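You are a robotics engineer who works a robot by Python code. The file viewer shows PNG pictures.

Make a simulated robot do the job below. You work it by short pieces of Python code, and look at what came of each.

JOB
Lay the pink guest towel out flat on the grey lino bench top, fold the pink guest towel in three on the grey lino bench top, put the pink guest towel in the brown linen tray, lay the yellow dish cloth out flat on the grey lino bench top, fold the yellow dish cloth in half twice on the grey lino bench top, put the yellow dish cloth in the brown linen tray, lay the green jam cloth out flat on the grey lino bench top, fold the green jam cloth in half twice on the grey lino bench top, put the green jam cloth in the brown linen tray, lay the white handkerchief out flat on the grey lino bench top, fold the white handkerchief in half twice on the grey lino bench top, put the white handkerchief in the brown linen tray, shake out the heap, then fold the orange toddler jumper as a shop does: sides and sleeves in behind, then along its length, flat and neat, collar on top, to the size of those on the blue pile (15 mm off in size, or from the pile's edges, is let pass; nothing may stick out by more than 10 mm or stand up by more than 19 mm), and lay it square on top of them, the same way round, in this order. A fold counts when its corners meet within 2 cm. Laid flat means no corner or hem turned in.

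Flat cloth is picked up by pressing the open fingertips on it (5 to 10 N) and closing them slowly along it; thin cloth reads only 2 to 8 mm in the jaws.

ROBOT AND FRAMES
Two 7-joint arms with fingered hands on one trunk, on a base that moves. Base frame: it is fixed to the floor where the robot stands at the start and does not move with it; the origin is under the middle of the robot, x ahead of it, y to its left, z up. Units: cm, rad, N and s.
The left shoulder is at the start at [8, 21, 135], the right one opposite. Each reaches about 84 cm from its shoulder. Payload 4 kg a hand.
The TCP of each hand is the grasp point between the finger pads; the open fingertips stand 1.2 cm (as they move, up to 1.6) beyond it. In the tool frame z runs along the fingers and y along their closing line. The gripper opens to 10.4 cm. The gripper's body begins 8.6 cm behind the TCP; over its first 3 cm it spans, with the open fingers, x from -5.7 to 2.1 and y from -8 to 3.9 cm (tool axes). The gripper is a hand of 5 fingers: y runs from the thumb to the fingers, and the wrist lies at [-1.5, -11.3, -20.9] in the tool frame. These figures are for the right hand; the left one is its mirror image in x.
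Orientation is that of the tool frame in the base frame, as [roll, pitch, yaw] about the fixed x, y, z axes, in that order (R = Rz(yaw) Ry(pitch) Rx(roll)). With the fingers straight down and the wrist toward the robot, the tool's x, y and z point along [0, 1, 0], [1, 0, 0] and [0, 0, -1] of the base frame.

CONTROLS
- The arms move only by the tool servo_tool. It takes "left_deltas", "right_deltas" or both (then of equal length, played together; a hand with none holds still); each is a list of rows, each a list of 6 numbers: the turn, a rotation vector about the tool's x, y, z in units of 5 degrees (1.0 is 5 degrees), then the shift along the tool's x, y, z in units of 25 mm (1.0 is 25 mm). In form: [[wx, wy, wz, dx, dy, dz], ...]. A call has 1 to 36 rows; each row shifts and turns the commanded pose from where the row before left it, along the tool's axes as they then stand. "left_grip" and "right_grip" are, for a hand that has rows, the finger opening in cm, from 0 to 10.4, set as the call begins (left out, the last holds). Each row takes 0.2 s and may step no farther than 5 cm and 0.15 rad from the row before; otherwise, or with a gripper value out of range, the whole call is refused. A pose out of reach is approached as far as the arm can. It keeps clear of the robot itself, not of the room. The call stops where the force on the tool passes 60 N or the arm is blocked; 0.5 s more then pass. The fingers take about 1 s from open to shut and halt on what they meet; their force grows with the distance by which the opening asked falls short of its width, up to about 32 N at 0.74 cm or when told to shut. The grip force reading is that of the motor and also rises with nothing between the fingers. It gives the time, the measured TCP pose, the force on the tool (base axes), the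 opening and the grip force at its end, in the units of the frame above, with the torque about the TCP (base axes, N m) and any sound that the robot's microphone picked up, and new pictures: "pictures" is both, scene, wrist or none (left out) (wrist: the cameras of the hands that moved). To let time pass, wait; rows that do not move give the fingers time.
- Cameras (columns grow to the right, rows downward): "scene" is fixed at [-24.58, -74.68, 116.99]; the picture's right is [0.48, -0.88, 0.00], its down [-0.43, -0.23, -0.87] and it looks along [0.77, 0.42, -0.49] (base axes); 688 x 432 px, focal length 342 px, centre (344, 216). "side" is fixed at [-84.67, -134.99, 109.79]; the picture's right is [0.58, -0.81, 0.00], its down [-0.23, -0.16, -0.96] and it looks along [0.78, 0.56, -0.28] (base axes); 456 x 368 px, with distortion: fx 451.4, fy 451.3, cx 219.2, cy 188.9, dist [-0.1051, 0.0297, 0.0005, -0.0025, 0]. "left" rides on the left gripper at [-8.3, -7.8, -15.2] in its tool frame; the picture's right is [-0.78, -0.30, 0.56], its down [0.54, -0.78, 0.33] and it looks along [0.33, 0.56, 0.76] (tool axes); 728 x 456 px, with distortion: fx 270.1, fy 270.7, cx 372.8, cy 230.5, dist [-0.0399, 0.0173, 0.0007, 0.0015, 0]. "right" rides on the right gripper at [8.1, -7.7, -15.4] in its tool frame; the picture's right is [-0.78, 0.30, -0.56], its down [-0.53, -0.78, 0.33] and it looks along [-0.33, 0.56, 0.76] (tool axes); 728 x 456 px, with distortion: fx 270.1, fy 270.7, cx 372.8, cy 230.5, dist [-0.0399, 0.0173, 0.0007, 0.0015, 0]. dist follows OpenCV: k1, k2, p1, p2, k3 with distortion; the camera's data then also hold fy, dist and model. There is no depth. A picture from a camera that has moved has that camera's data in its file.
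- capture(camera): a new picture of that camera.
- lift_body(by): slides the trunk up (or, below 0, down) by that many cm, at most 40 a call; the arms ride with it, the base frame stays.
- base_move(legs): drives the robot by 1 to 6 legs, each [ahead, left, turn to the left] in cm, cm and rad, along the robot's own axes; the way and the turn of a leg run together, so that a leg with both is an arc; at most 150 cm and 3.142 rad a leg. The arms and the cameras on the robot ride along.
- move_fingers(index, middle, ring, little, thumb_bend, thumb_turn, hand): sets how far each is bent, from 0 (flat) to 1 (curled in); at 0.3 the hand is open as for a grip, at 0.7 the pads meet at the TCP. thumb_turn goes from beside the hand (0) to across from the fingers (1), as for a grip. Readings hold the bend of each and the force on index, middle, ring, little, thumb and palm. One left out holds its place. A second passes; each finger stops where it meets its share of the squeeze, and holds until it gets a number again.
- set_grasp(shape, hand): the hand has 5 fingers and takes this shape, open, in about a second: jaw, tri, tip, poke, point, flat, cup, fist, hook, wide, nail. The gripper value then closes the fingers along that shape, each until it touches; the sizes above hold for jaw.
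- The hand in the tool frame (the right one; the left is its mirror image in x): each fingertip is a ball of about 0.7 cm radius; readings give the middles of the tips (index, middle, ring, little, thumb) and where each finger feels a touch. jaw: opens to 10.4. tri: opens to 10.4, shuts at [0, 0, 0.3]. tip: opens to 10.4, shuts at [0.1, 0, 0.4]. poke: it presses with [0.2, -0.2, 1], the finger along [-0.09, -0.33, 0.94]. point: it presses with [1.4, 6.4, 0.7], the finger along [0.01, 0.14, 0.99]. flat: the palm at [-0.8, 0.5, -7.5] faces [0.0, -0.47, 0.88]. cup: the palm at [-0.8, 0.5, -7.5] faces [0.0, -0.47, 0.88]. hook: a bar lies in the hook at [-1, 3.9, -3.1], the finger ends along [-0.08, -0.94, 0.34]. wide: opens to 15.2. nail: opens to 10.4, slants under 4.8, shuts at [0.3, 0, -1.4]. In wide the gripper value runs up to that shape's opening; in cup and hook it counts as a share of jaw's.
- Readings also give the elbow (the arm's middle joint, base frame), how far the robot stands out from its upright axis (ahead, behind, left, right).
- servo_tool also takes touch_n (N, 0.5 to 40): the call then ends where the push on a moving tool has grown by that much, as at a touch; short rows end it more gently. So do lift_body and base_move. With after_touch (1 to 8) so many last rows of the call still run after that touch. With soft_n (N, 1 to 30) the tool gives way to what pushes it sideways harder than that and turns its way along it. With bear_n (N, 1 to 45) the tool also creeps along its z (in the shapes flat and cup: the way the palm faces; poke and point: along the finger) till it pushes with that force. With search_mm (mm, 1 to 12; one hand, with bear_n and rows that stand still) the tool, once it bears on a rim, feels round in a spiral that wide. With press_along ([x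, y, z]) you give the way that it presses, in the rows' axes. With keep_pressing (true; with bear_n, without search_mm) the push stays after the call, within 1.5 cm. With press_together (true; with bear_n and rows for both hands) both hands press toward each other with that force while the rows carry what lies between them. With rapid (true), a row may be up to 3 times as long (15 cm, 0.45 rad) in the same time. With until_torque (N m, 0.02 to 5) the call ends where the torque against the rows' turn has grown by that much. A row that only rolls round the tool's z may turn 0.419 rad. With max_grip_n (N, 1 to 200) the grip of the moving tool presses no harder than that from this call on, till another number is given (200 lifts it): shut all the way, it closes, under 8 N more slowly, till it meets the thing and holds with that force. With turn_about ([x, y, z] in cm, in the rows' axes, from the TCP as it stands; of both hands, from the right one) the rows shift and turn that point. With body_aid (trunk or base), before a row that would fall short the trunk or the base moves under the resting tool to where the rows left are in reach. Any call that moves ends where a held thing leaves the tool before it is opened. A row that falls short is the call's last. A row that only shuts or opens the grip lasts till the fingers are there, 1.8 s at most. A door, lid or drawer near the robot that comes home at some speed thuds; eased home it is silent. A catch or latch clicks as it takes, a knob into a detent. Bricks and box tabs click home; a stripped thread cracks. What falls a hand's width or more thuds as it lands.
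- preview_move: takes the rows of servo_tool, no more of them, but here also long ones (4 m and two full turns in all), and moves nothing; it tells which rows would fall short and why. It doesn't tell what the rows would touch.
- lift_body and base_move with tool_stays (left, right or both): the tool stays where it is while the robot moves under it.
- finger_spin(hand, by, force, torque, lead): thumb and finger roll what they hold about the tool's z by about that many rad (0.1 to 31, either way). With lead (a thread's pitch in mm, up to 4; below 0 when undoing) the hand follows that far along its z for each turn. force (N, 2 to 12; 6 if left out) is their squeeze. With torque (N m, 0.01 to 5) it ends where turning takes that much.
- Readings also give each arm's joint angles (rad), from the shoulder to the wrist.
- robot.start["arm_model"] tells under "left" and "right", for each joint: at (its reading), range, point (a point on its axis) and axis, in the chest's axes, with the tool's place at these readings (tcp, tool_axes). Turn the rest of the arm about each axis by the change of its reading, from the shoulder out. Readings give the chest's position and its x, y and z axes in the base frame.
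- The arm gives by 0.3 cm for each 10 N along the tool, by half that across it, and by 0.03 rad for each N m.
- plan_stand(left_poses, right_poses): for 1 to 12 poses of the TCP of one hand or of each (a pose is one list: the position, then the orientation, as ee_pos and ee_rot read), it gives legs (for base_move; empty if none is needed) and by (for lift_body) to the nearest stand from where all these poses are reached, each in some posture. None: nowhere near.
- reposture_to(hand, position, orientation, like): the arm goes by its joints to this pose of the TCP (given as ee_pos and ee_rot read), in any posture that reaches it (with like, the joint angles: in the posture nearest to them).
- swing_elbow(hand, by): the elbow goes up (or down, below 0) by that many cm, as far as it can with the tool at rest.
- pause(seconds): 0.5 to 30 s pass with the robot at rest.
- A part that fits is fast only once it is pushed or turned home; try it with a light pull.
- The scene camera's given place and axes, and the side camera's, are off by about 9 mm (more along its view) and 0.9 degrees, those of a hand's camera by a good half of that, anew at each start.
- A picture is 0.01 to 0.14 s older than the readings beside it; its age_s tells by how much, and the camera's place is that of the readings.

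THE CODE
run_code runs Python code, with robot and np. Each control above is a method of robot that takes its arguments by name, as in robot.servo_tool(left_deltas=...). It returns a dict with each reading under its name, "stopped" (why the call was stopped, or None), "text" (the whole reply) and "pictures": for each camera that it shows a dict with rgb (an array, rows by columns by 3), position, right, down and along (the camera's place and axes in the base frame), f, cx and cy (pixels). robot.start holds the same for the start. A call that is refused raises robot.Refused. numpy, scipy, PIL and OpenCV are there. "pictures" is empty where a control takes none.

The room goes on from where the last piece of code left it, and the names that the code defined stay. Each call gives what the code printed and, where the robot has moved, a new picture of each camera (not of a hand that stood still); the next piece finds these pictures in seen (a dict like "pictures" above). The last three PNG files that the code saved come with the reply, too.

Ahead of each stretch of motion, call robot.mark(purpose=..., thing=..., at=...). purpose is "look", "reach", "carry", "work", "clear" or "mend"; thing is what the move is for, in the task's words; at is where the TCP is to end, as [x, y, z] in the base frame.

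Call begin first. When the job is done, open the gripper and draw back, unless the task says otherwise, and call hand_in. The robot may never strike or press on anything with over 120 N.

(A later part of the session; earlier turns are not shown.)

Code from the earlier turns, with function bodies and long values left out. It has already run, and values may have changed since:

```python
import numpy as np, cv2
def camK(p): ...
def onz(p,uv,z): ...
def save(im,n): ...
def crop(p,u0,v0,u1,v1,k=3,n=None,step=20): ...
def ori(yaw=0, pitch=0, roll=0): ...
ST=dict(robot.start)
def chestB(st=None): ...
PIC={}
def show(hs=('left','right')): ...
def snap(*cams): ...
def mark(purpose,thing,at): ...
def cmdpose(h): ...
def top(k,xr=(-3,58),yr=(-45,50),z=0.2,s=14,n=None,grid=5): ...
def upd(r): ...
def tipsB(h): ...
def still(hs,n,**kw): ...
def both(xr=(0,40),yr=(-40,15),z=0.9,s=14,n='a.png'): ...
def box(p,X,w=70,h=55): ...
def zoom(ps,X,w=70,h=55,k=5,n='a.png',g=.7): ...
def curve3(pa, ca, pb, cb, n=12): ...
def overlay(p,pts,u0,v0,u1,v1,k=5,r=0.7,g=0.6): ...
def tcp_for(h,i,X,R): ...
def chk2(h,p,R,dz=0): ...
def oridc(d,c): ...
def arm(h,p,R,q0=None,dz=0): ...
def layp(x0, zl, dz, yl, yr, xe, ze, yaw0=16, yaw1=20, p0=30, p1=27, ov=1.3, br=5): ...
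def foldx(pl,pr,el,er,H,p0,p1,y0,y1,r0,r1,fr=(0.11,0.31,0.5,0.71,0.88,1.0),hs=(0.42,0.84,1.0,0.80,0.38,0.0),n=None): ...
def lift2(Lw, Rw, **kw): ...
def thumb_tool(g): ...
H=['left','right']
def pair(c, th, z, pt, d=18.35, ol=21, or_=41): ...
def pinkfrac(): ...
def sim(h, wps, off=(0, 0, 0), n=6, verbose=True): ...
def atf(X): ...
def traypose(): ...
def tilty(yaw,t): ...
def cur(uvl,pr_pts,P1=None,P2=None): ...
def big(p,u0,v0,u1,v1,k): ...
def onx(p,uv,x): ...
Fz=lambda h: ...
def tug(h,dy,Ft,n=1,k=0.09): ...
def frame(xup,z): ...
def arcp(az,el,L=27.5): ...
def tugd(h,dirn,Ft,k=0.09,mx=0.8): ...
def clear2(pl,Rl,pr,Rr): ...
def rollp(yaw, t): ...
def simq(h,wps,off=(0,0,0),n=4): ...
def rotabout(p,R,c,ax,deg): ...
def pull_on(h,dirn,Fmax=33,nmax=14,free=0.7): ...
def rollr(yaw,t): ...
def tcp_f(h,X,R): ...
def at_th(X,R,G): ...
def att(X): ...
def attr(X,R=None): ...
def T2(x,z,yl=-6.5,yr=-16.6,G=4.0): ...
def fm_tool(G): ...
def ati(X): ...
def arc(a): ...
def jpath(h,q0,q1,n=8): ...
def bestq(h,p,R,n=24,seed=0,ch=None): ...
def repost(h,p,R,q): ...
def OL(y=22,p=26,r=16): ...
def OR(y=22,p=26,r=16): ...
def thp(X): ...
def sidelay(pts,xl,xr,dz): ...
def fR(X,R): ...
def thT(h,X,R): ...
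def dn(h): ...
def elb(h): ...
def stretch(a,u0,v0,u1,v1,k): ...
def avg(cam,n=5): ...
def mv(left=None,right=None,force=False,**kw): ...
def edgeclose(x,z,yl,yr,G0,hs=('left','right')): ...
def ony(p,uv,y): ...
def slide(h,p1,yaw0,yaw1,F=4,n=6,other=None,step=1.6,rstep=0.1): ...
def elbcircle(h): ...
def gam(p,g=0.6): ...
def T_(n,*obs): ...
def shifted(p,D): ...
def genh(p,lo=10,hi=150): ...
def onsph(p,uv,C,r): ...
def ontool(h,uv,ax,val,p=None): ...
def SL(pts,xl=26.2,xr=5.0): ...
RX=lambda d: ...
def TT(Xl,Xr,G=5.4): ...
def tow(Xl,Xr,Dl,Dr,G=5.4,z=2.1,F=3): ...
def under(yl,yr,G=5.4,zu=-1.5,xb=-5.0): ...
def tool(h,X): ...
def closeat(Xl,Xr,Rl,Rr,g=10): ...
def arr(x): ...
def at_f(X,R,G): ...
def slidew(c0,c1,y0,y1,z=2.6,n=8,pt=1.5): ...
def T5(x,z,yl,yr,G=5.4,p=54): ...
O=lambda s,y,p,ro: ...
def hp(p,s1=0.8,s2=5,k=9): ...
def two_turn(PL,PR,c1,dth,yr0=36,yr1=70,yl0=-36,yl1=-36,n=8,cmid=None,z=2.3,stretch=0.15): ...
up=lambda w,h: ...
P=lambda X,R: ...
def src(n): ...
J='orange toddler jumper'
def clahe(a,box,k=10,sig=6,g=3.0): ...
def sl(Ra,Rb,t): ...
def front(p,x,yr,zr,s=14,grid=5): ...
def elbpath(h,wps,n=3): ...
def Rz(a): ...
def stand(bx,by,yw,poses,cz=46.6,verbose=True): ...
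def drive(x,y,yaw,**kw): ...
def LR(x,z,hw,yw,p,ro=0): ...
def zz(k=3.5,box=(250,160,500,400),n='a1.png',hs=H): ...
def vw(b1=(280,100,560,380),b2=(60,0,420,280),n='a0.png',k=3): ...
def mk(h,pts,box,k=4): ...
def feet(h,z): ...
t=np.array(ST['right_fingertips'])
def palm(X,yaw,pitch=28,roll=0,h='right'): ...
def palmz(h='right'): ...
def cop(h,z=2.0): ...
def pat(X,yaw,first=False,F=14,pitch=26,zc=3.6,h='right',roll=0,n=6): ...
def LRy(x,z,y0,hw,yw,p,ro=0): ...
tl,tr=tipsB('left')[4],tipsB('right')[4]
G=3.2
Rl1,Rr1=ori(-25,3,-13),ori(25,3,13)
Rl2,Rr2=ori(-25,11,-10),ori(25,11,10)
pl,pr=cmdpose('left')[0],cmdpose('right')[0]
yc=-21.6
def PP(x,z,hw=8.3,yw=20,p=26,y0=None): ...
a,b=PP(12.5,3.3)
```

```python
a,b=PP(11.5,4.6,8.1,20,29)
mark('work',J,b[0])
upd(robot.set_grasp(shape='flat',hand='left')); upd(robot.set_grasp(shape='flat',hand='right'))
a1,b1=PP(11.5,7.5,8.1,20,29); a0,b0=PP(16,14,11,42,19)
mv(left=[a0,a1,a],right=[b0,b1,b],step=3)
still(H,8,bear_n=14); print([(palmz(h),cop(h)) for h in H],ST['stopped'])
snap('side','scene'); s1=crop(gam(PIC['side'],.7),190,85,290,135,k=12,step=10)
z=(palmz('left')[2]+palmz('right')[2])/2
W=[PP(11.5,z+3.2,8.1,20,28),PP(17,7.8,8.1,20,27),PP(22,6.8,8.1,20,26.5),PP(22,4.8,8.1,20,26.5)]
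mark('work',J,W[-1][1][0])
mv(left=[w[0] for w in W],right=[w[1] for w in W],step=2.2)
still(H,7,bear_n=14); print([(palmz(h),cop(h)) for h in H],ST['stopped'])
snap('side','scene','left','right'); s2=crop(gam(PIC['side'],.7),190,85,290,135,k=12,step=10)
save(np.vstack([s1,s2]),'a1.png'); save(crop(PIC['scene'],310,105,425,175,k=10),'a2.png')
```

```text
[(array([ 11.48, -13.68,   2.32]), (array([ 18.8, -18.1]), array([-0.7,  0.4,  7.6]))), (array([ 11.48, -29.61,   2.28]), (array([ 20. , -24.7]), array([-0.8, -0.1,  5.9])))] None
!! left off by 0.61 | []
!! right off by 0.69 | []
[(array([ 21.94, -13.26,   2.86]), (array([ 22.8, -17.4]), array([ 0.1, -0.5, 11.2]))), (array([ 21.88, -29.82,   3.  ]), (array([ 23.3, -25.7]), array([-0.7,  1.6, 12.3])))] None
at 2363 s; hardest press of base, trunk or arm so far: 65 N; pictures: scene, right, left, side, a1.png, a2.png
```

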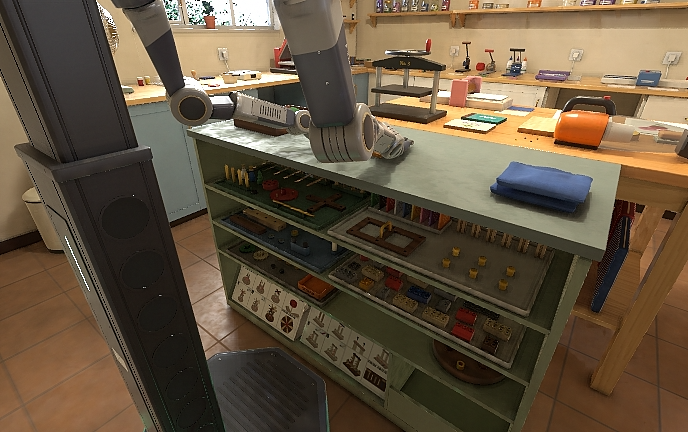

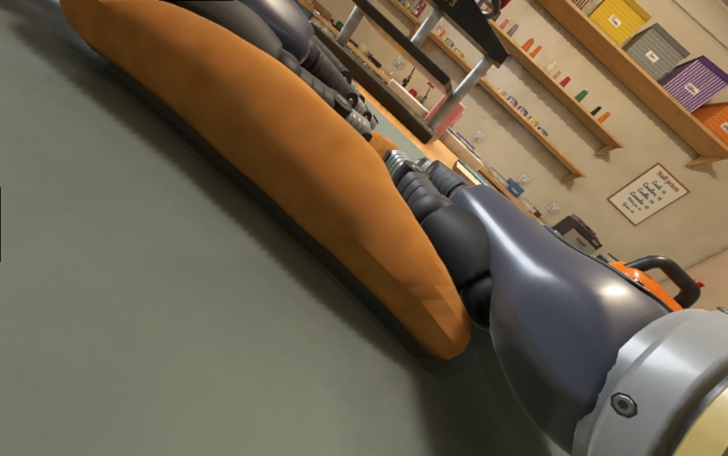

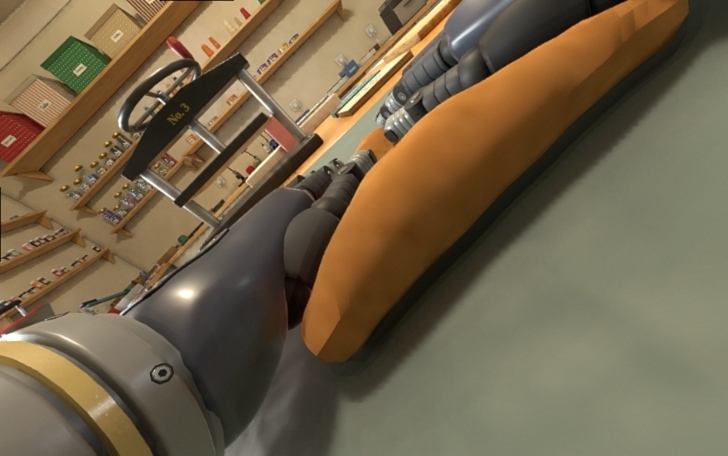

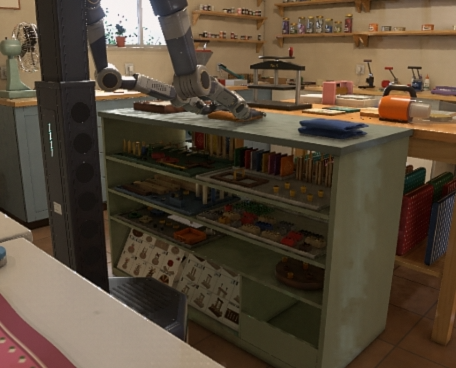

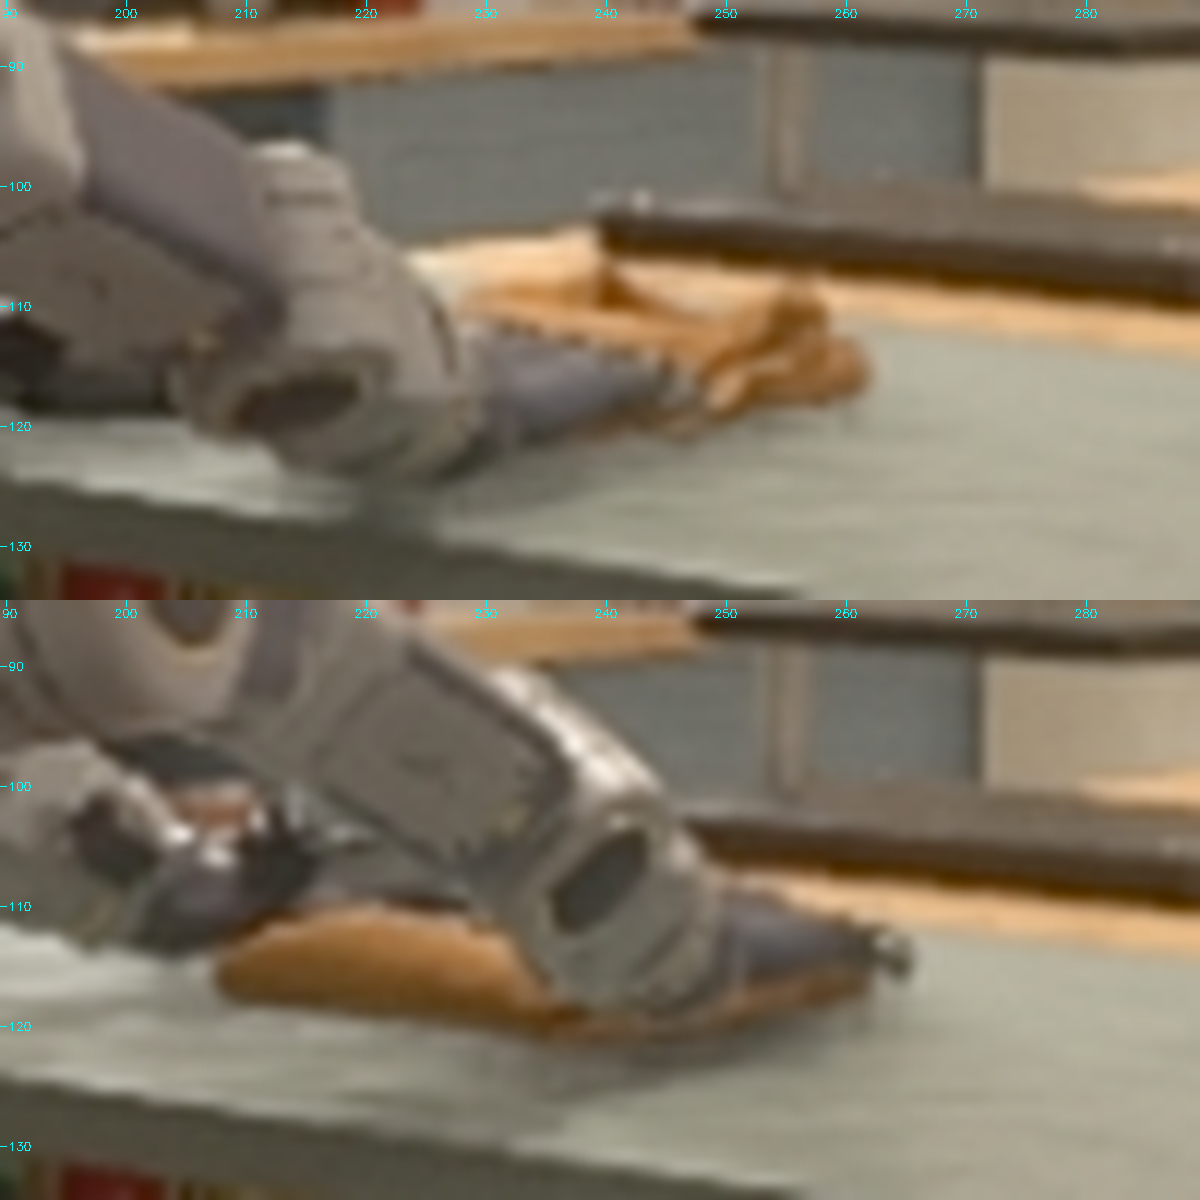

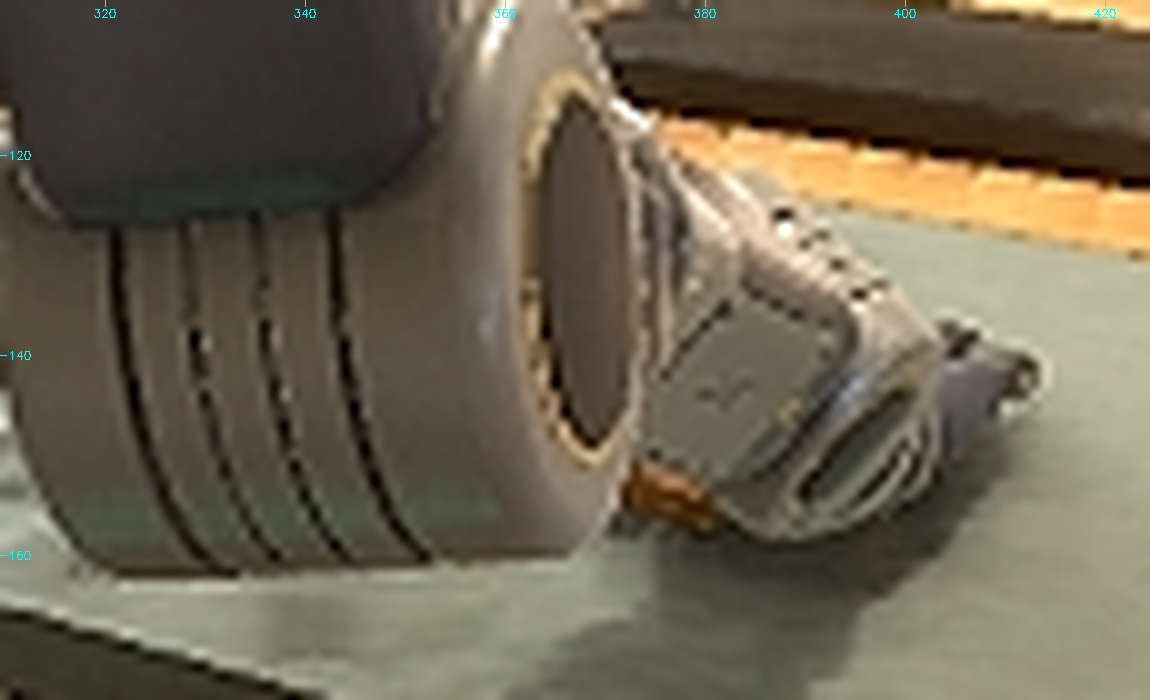

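```python
still(H,4,bear_n=4); snap('left','right'); A0={h:PIC[h] for h in H}; print([(palmz(h),cop(h)) for h in H])
pl,Rl=cmdpose('left'); pr,Rr=cmdpose('right')
mark('carry',J,pr+[-6.5,0,0])
mv(left=[(pl+[-6.5,0,0],Rl)],right=[(pr+[-6.5,0,0],Rr)],step=0.9,bear_n=4,hold=1)
print([(palmz(h),cop(h)) for h in H]); snap('left','right','side')
save(np.vstack([np.hstack([A0['left']['rgb'],A0['right']['rgb']]),np.hstack([PIC['left']['rgb'],PIC['right']['rgb']])]),'a0.png')
save(crop(gam(PIC['side'],.7),180,85,280,135,k=12,step=10),'a1.png')
```

```text
[(array([ 21.98, -13.42,   3.15]), (array([ 22.2, -17.4]), array([-1. , -0.5,  5.2]))), (array([ 21.91, -29.72,   3.26]), (array([ 25.2, -26. ]), array([ 0.1, -0.1,  5.7])))]
[(array([ 15.59, -13.37,   3.42]), (array([ 16.5, -16. ]), array([1.3, 0.6, 3.9]))), (array([ 15.65, -29.76,   3.37]), (array([ 16.5, -23.4]), array([0.6, 0.7, 2.6])))]
at 2368 s; hardest press of base, trunk or arm so far: 65 N; pictures: scene, right, left, side, a0.png, a1.png
```

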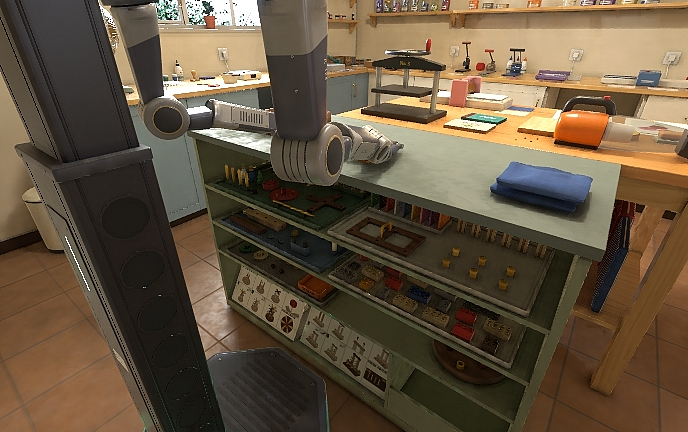

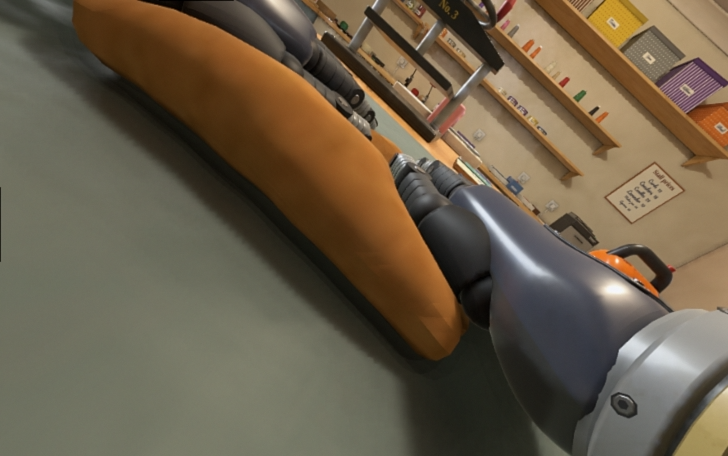

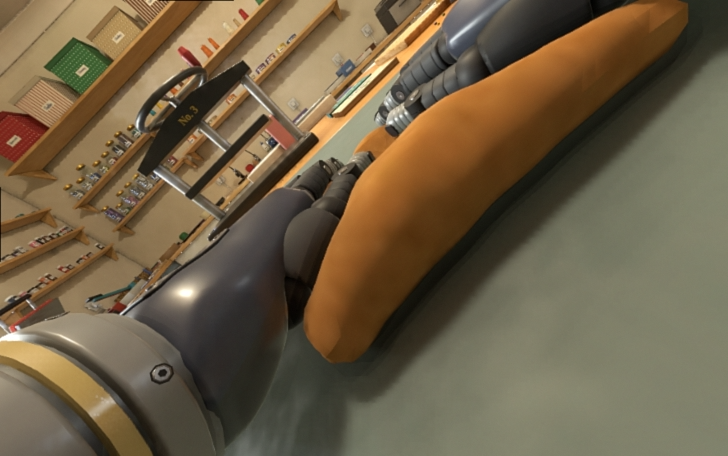

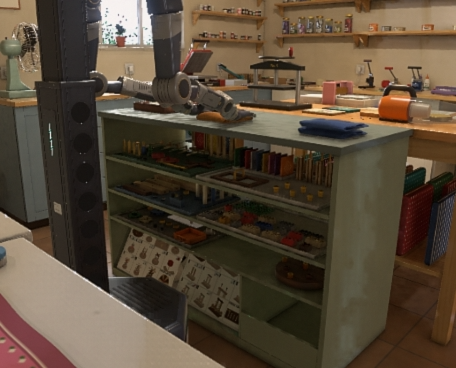

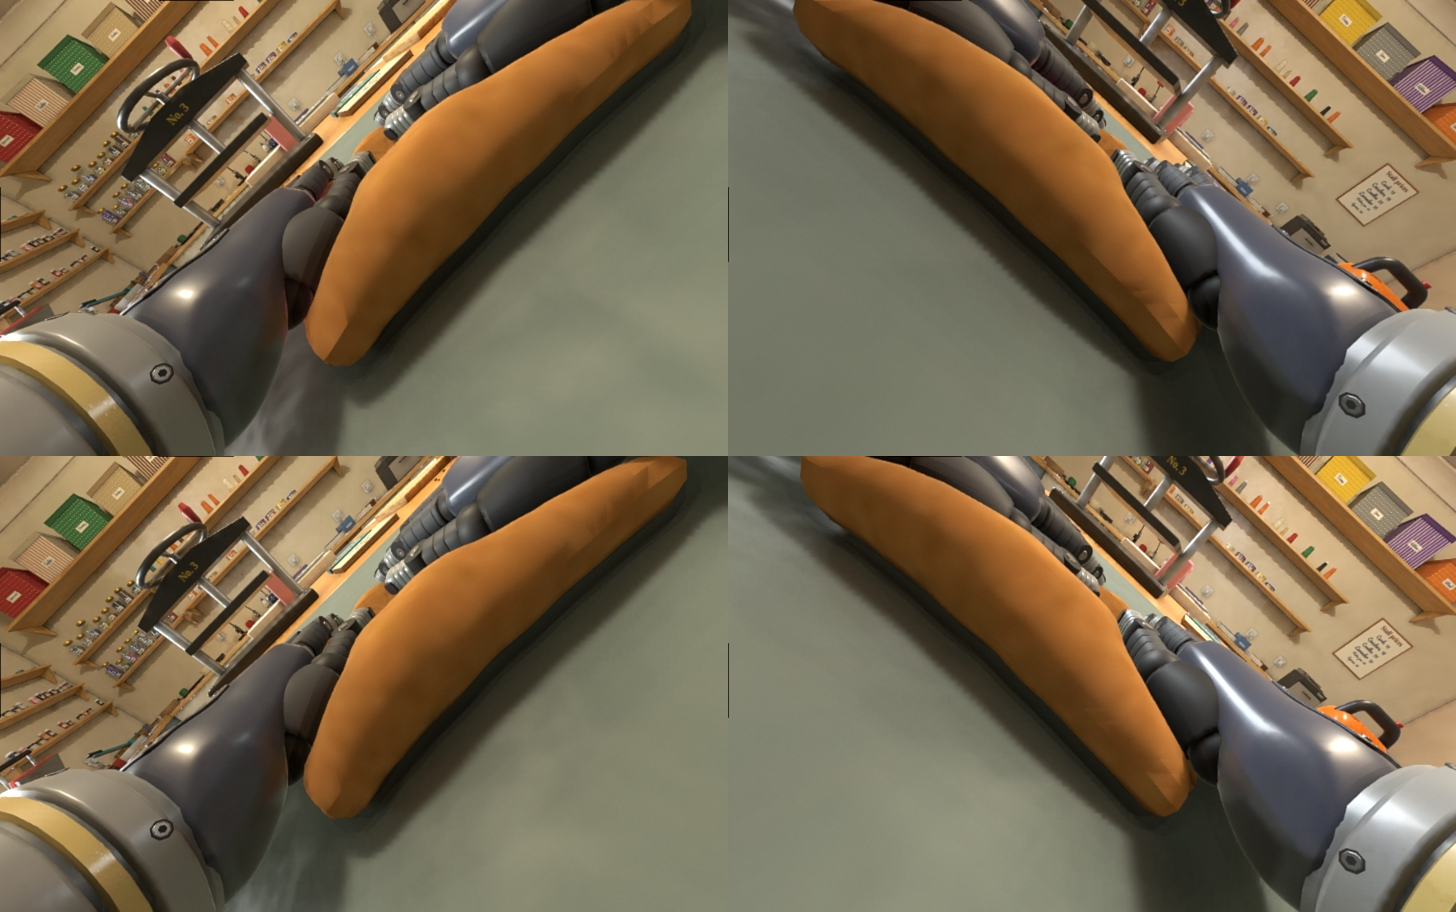

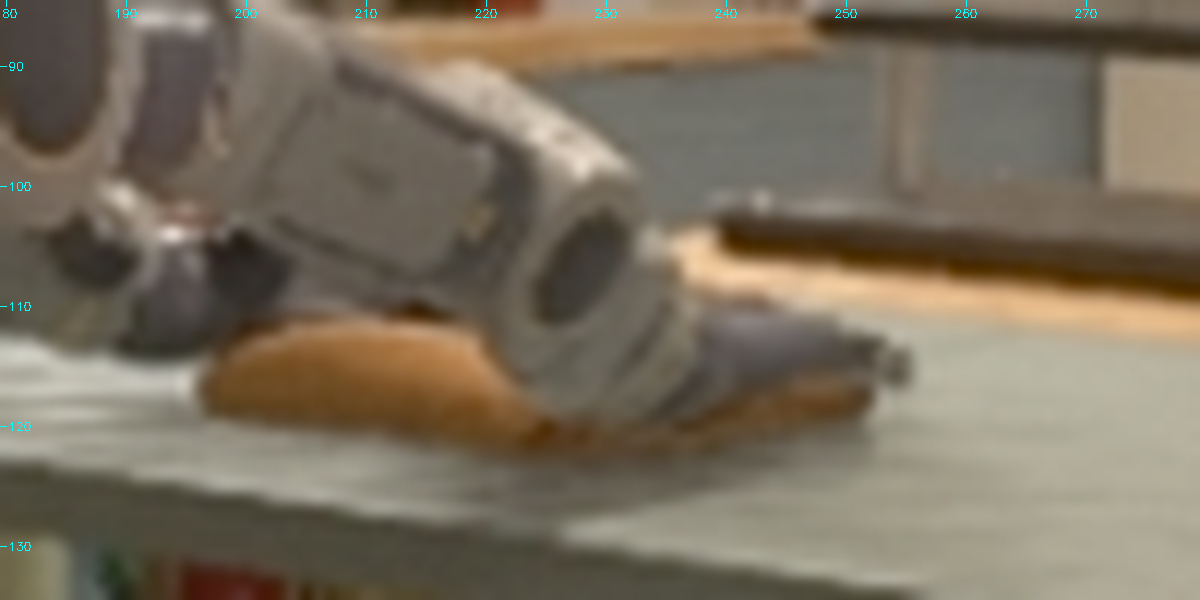

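```python
pr=cmdpose('right')[0]; mark('carry',J,pr+[-13.5,0,0])
c,_=chestB(); drive(c[0]-13.4,c[1],0)
still(H,2); print([(palmz(h),cop(h)) for h in H])
for c in ('left','right','side'): avg(c,2)
save(crop(gam(PIC['side'],.7),160,85,260,135,k=12,step=10),'a1.png')
save(np.hstack([gam(PIC['left'],.7)['rgb'],gam(PIC['right'],.7)['rgb']]),'a0.png')
```

```text
base None [-52.1 -21.5  46.6] 0.1
[(array([  2.13, -13.12,   3.18]), (array([  0.3, -23. ]), array([-0.4, -0.1,  1.2]))), (array([  2.27, -29.57,   3.48]), (array([  3.5, -25.1]), array([-0.1,  0.3,  2. ])))]
at 2374 s; hardest press of base, trunk or arm so far: 65 N; pictures: scene, right, left, side, a1.png, a0.png
```

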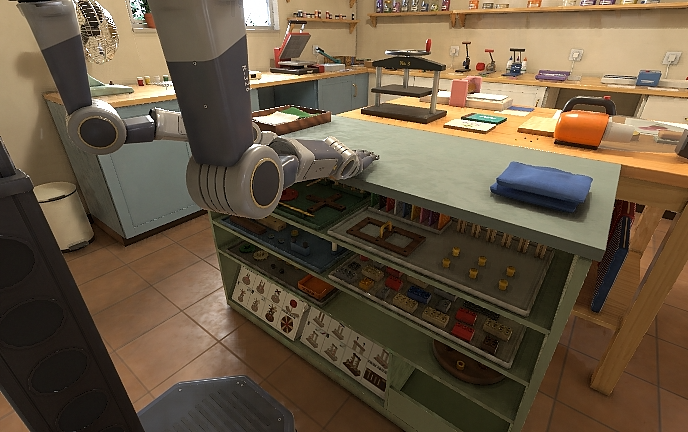

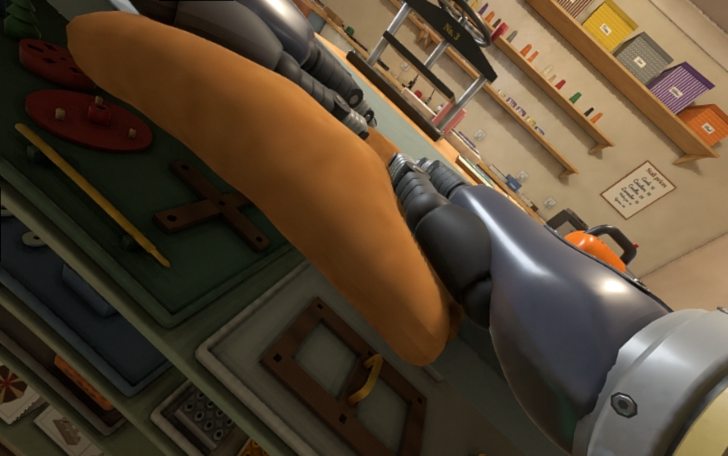

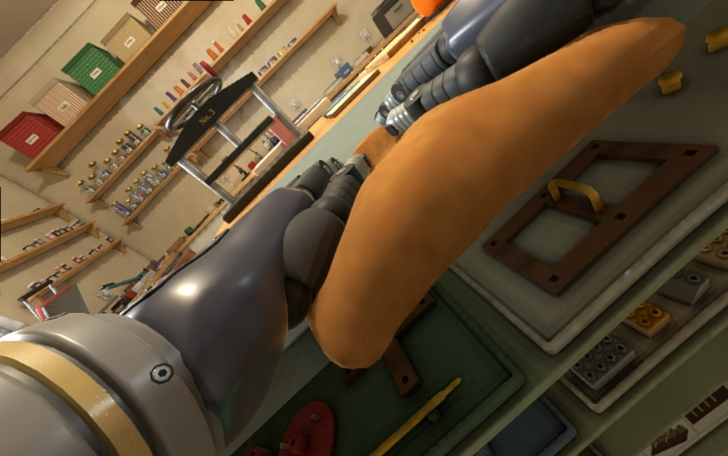

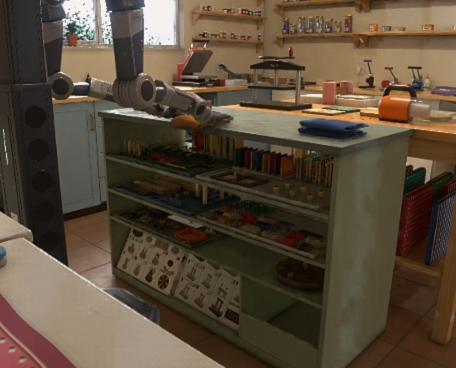

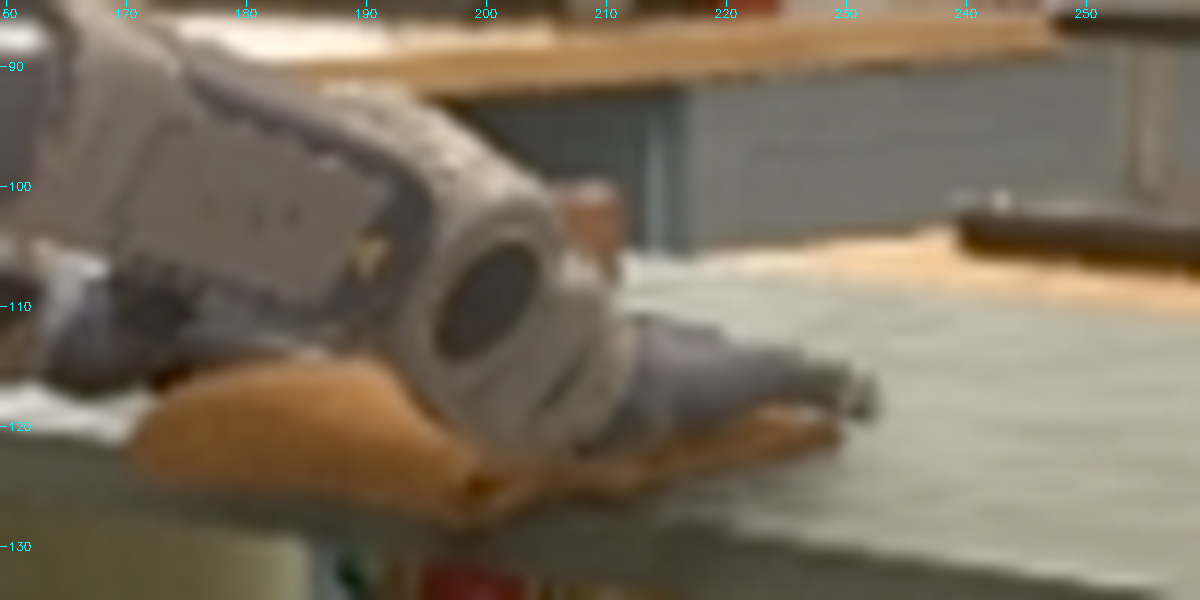

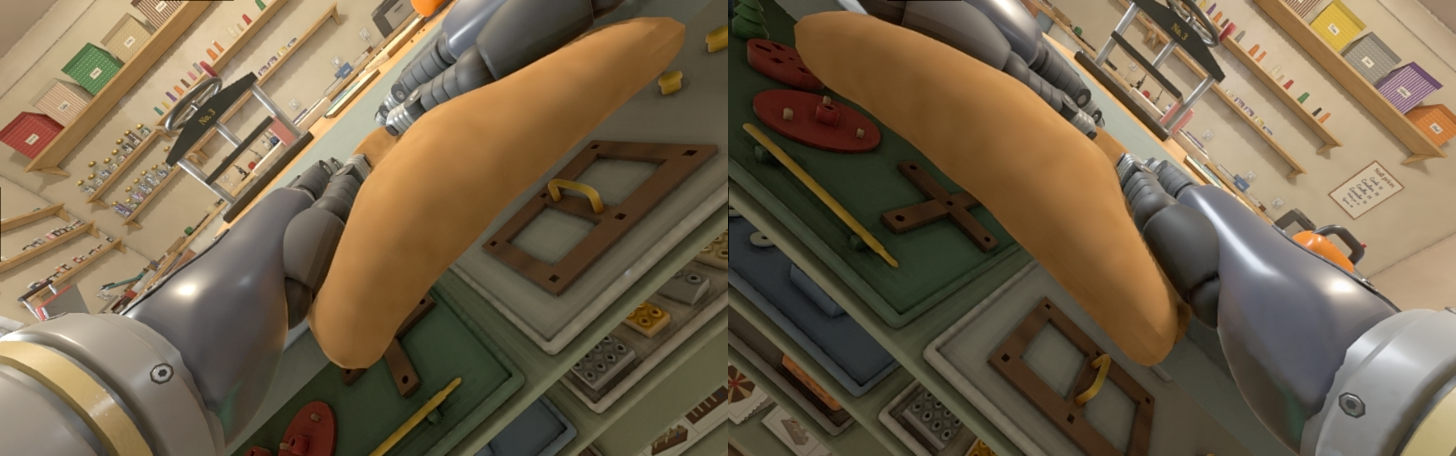

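```python
W=[PP(2.2,6.5,8.3,20,26,-21.4),PP(-1,11,10.5,26,28,-21.4),PP(-7,15,13,36,30,-21.4)]
mark('reach',J,[-1.3,-27.7,2])
mv(left=[w[0] for w in W],right=[w[1] for w in W],step=2.5)
upd(robot.set_grasp(shape='tri',hand='left')); upd(robot.set_grasp(shape='tri',hand='right'))
show()
for c in ('left','right','side'): avg(c,3)
save(crop(gam(PIC['side'],.7),160,95,260,140,k=12,step=10),'a1.png')
both(xr=(-12,20),yr=(-36,-8),z=2.2,s=24,n='a0.png')
```

```text
left p [ -4.71 -10.96   8.16] ypr [-36.2  29.9   0.5] F [ 0.8 -0.4  0.1] gap 10.15 gf 0.1 ff [0.0, 0.0, 0.0, 0.0, 0.0, 0.1] elb [-50.  -2.  17.]
right p [ -4.73 -31.8    7.82] ypr [36.1 29.8 -0.5] F [-0.5  0.1 -0.3] gap 9.7 gf 0.1 ff [0.1, 0.1, 0.1, 0.1, 0.0, 0.0] elb [-50. -42.  17.]
at 2379 s; hardest press of base, trunk or arm so far: 65 N; pictures: scene, right, left, side, a1.png, a0.png
```

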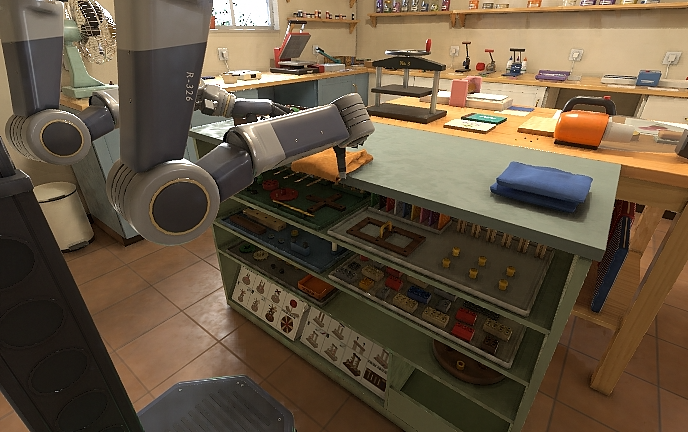

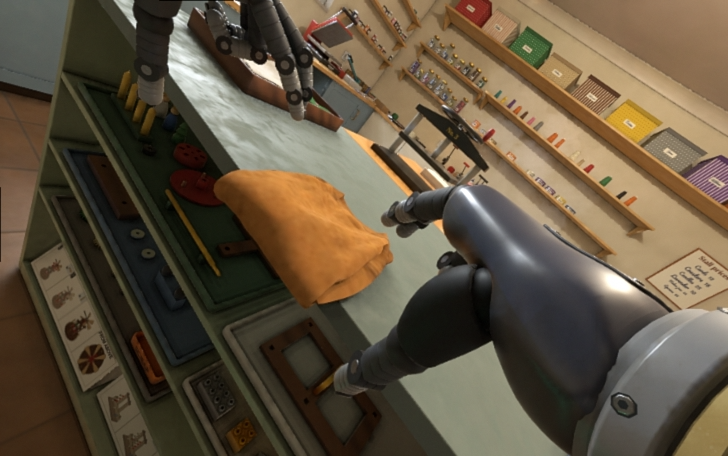

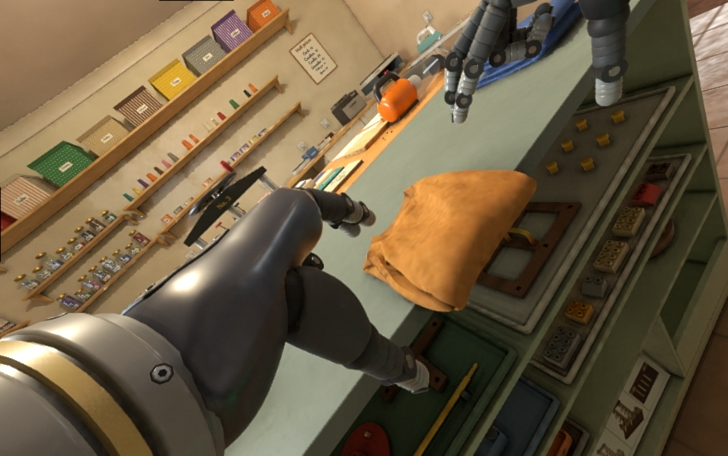

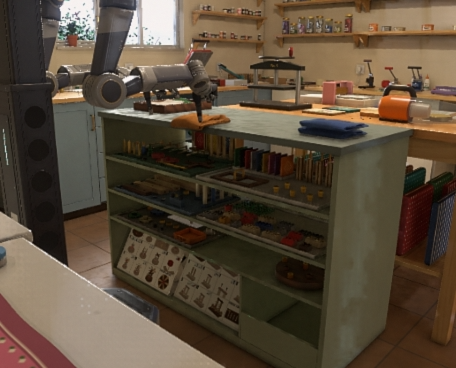

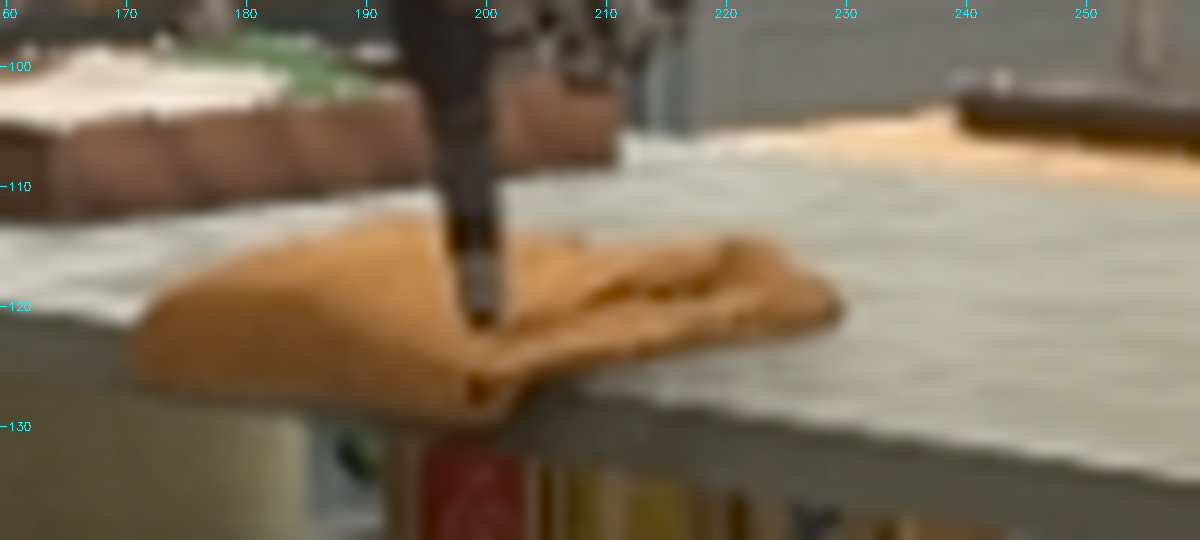

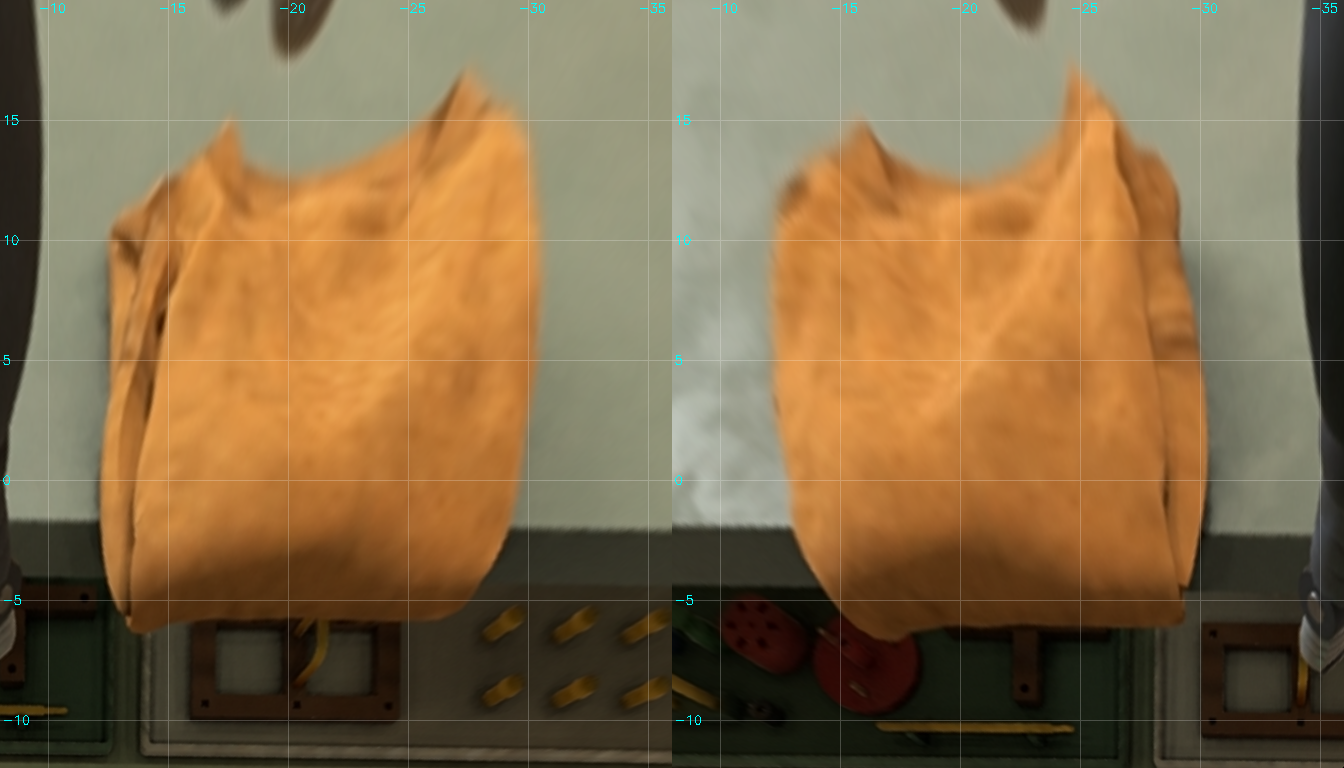

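```python
J_L14,J_R14=PIC['left'],PIC['right']
save(np.hstack([crop(gam(J_L14,.7),350,160,550,330,k=4,step=10),crop(gam(J_R14,.7),205,160,405,330,k=4,step=10)]),'a0.png')
for n in ('J_L0','J_R0','J_R4','KEEP_L2'):
    p=globals()[n]; print(n,camK(p)[3].round(1))
save(np.hstack([top(gam(globals()[n],.7),(3,33),(-84,-55),z=4.6,s=16) for n in ('J_L0','J_R0','J_R4','KEEP_L2')]),'a1.png')
```

```text
J_L0 [ 10.4 -34.2  32.1]
J_R0 [  9.7 -55.3  31.4]
J_R4 [-17.3 -55.1  30.3]
KEEP_L2 [  3.  -30.8  31. ]
at 2379 s; hardest press of base, trunk or arm so far: 65 N; pictures: a0.png, a1.png
```

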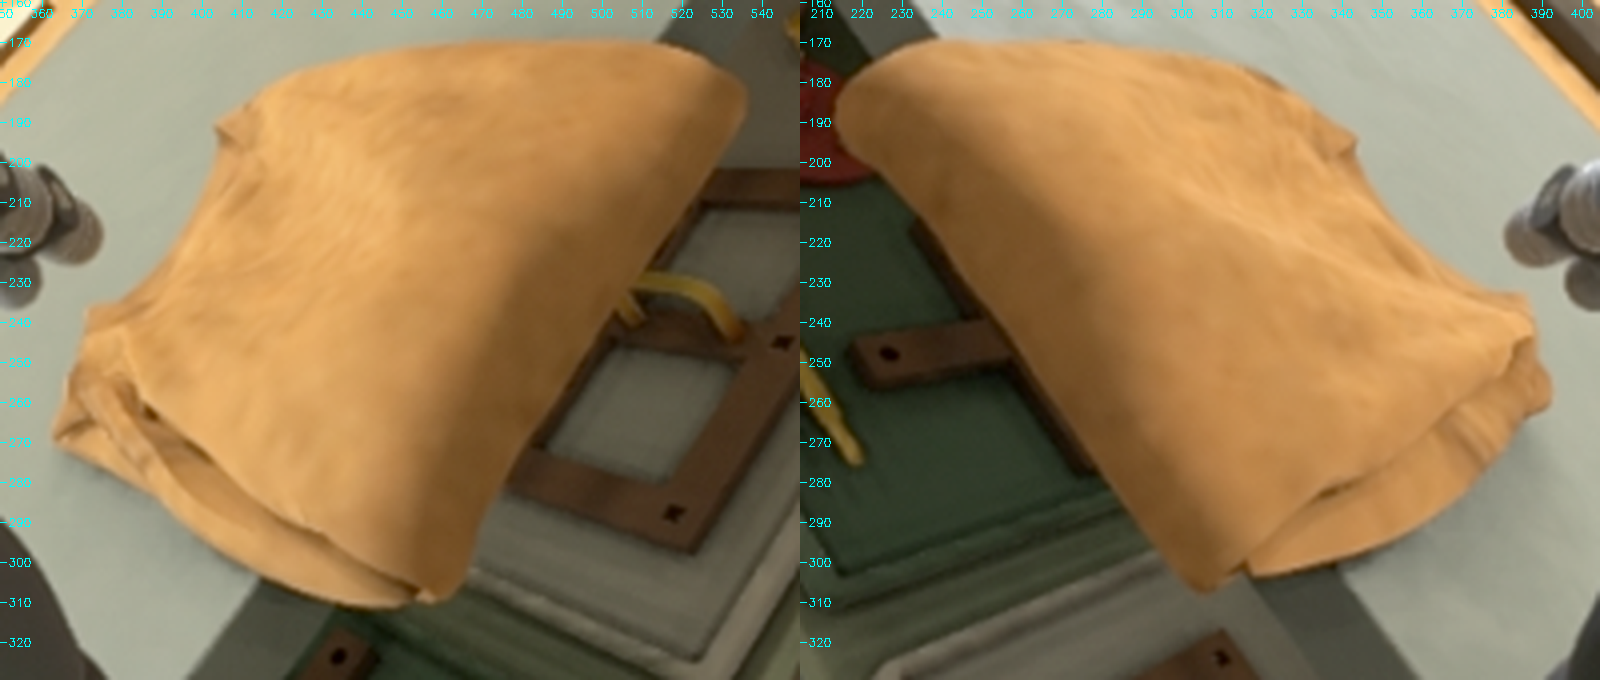

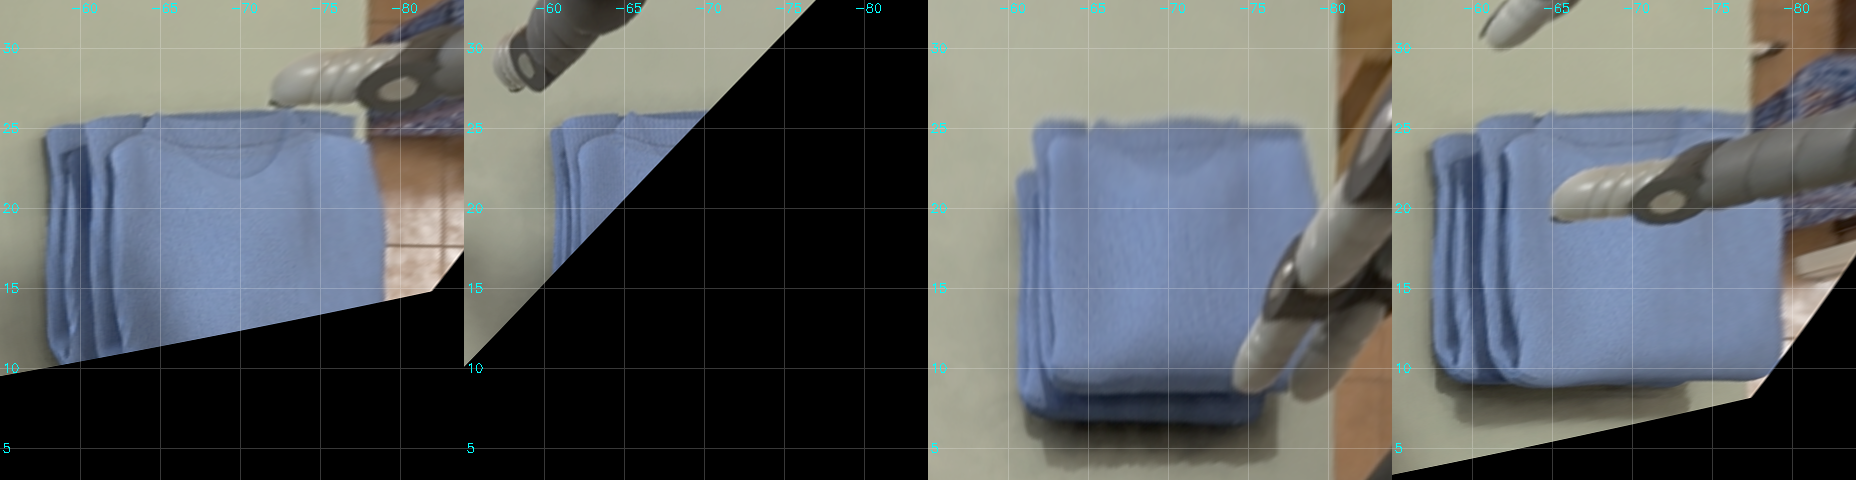

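```python
T_('collarL',(J_L14,(372,237)),(J_R14,(343,194))); T_('collarR',(J_L14,(404,191)),(J_R14,(385,234)))
T_('foldL',(J_L14,(461,308)),(J_R14,(215,186))); T_('foldR',(J_L14,(535,184)),(J_R14,(301,306)))
for z in (1.5,2.5): print(z,'hemL',onz(J_L14,(363,268),z).round(1),'hemR',onz(J_R14,(392,258),z).round(1),'sideL',onz(J_L14,(420,307),z).round(1),'sideR',onz(J_R14,(352,295),z).round(1))
QN={h:ST[h+'_joint angles'] for h in H}
for p in (53,60):
    a,b=T5(-1.3,-2.3,-15.1,-27.7,9,p); stand(-52,-21.5,0,[('left',*a),('right',*b)])
    for bx in (-40,-36):
        a,b=LRy(13,7.5,-69.6,6.3,36,p); c,d=LRy(21,18,-69.6,6.3,36,p); stand(bx,-69.6,0,[('left',*a),('right',*b),('left',*c),('right',*d)])
```

```text
collarL [ 12.6 -17.    3.1] [0.05, 0.05]
collarR [ 13.2 -25.6   3.6] [0.04, 0.04]
foldL [ -4.6 -14.    0.6] [0.09, 0.09]
foldR [ -4.1 -28.5   0.6] [0.2, 0.2]
1.5 hemL [ 12.  -13.    1.5] hemR [ 14.2 -28.5   1.5] sideL [ -1.7 -12.2   1.5] sideR [  0.9 -30.1   1.5]
2.5 hemL [ 10.  -12.7   2.5] hemR [ 11.9 -28.8   2.5] sideL [ -2.8 -12.    2.5] sideR [ -0.5 -30.3   2.5]
(-52, -21.5, 0)
   ('left', 0.0, 0.7, 5, np.float64(49.0), [7.0, 21.0, -30.0])
   ('right', 0.0, 0.71, 5, np.float64(49.0), [7.0, -21.0, -30.0])
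(-40, -69.6, 0)
   ('left', 0.0, 0.99, 5, np.float64(44.6), [5.0, 21.0, -30.0])
   ('right', 0.0, 0.98, 5, np.float64(44.6), [5.0, -21.0, -30.0])
   ('left', 0.0, 1.15, 4, np.float64(42.9), [13.0, 23.0, -30.0])
   ('right', 0.0, 1.15, 4, np.float64(42.9), [13.0, -21.0, -30.0])
(-36, -69.6, 0)
   ('left', 0.0, 0.97, 2, np.float64(42.3), [2.0, 18.0, -29.0])
   ('right', 0.0, 0.99, 2, np.float64(42.3), [1.0, -19.0, -29.0])
   ('left', 0.0, 1.0, 4, np.float64(39.8), [9.0, 22.0, -30.0])
   ('right', 0.0, 1.0, 4, np.float64(39.8), [9.0, -21.0, -30.0])
(-52, -21.5, 0)
   ('left', 0.0, 0.51, 5, np.float64(50.8), [7.0, 22.0, -30.0])
   ('right', 0.0, 0.53, 5, np.float64(50.8), [7.0, -21.0, -30.0])
(-40, -69.6, 0)
   ('left', 0.0, 0.72, 5, np.float64(46.8), [6.0, 21.0, -30.0])
   ('right', 0.0, 0.72, 5, np.float64(46.8), [6.0, -21.0, -30.0])
   ('left', 0.0, 1.02, 5, np.float64(44.5), [13.0, 22.0, -30.0])
   ('right', 0.0, 1.08, 5, np.float64(44.5), [13.0, -21.0, -30.0])
(-36, -69.6, 0)
   ('left', 0.0, 0.83, 7, np.float64(44.6), [2.0, 18.0, -29.0])
   ('right', 0.0, 0.8, 5, np.float64(44.6), [2.0, -19.0, -30.0])
   ('left', 0.0, 1.06, 5, np.float64(41.5), [9.0, 22.0, -30.0])
   ('right', 0.0, 1.08, 4, np.float64(41.5), [9.0, -21.0, -30.0])
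at 2379 s; hardest press of base, trunk or arm so far: 65 N; pictures: none, as the robot has not moved
```

```python
G=8.5; yl,yr=-15.1,-27.5
S=[T5(-7.5,0.5,yl+5.5,yr-5.5,G,44),T5(-5.0,-2.3,yl+2.8,yr-2.8,G,54),T5(-2.0,-2.0,yl+.3,yr-.3,G,57),T5(-1.3,-0.6,yl,yr,G,57)]
mark('reach',J,S[-1][1][0])
mv(left=[s[0] for s in S],right=[s[1] for s in S],lg=G,rg=G,step=1.8,hold=1)
show(); print(tipsB('left')[[0,1,4]].round(1).tolist(),tipsB('right')[[0,1,4]].round(1).tolist())
for c in H: avg(c,2)
save(np.hstack([crop(gam(PIC['left'],.6),300,130,600,430,k=3),crop(gam(PIC['right'],.6),150,130,450,430,k=3)]),'a0.png')
```

```text
left p [  0.65 -16.64   3.73] ypr [-35.9  57.   -0.3] F [0.3 0.7 0.5] gap 8.41 gf 0.1 ff [0.0, 0.0, 0.0, 0.0, 0.0, 0.0] elb [-46.  -0.  16.]
right p [  0.74 -26.06   3.95] ypr [35.4 56.9  0.7] F [0.3 0.1 0. ] gap 8.62 gf 0.0 ff [0.0, 0.0, 0.0, 0.0, 0.1, 0.0] elb [-46. -43.  17.]
[[2.5, -19.1, 7.6], [3.6, -17.7, 7.6], [-1.3, -15.1, -0.6]] [[2.7, -23.6, 7.8], [3.8, -25.0, 7.9], [-1.3, -27.5, -0.5]]
at 2381 s; hardest press of base, trunk or arm so far: 65 N; pictures: scene, right, left, side, a0.png
```

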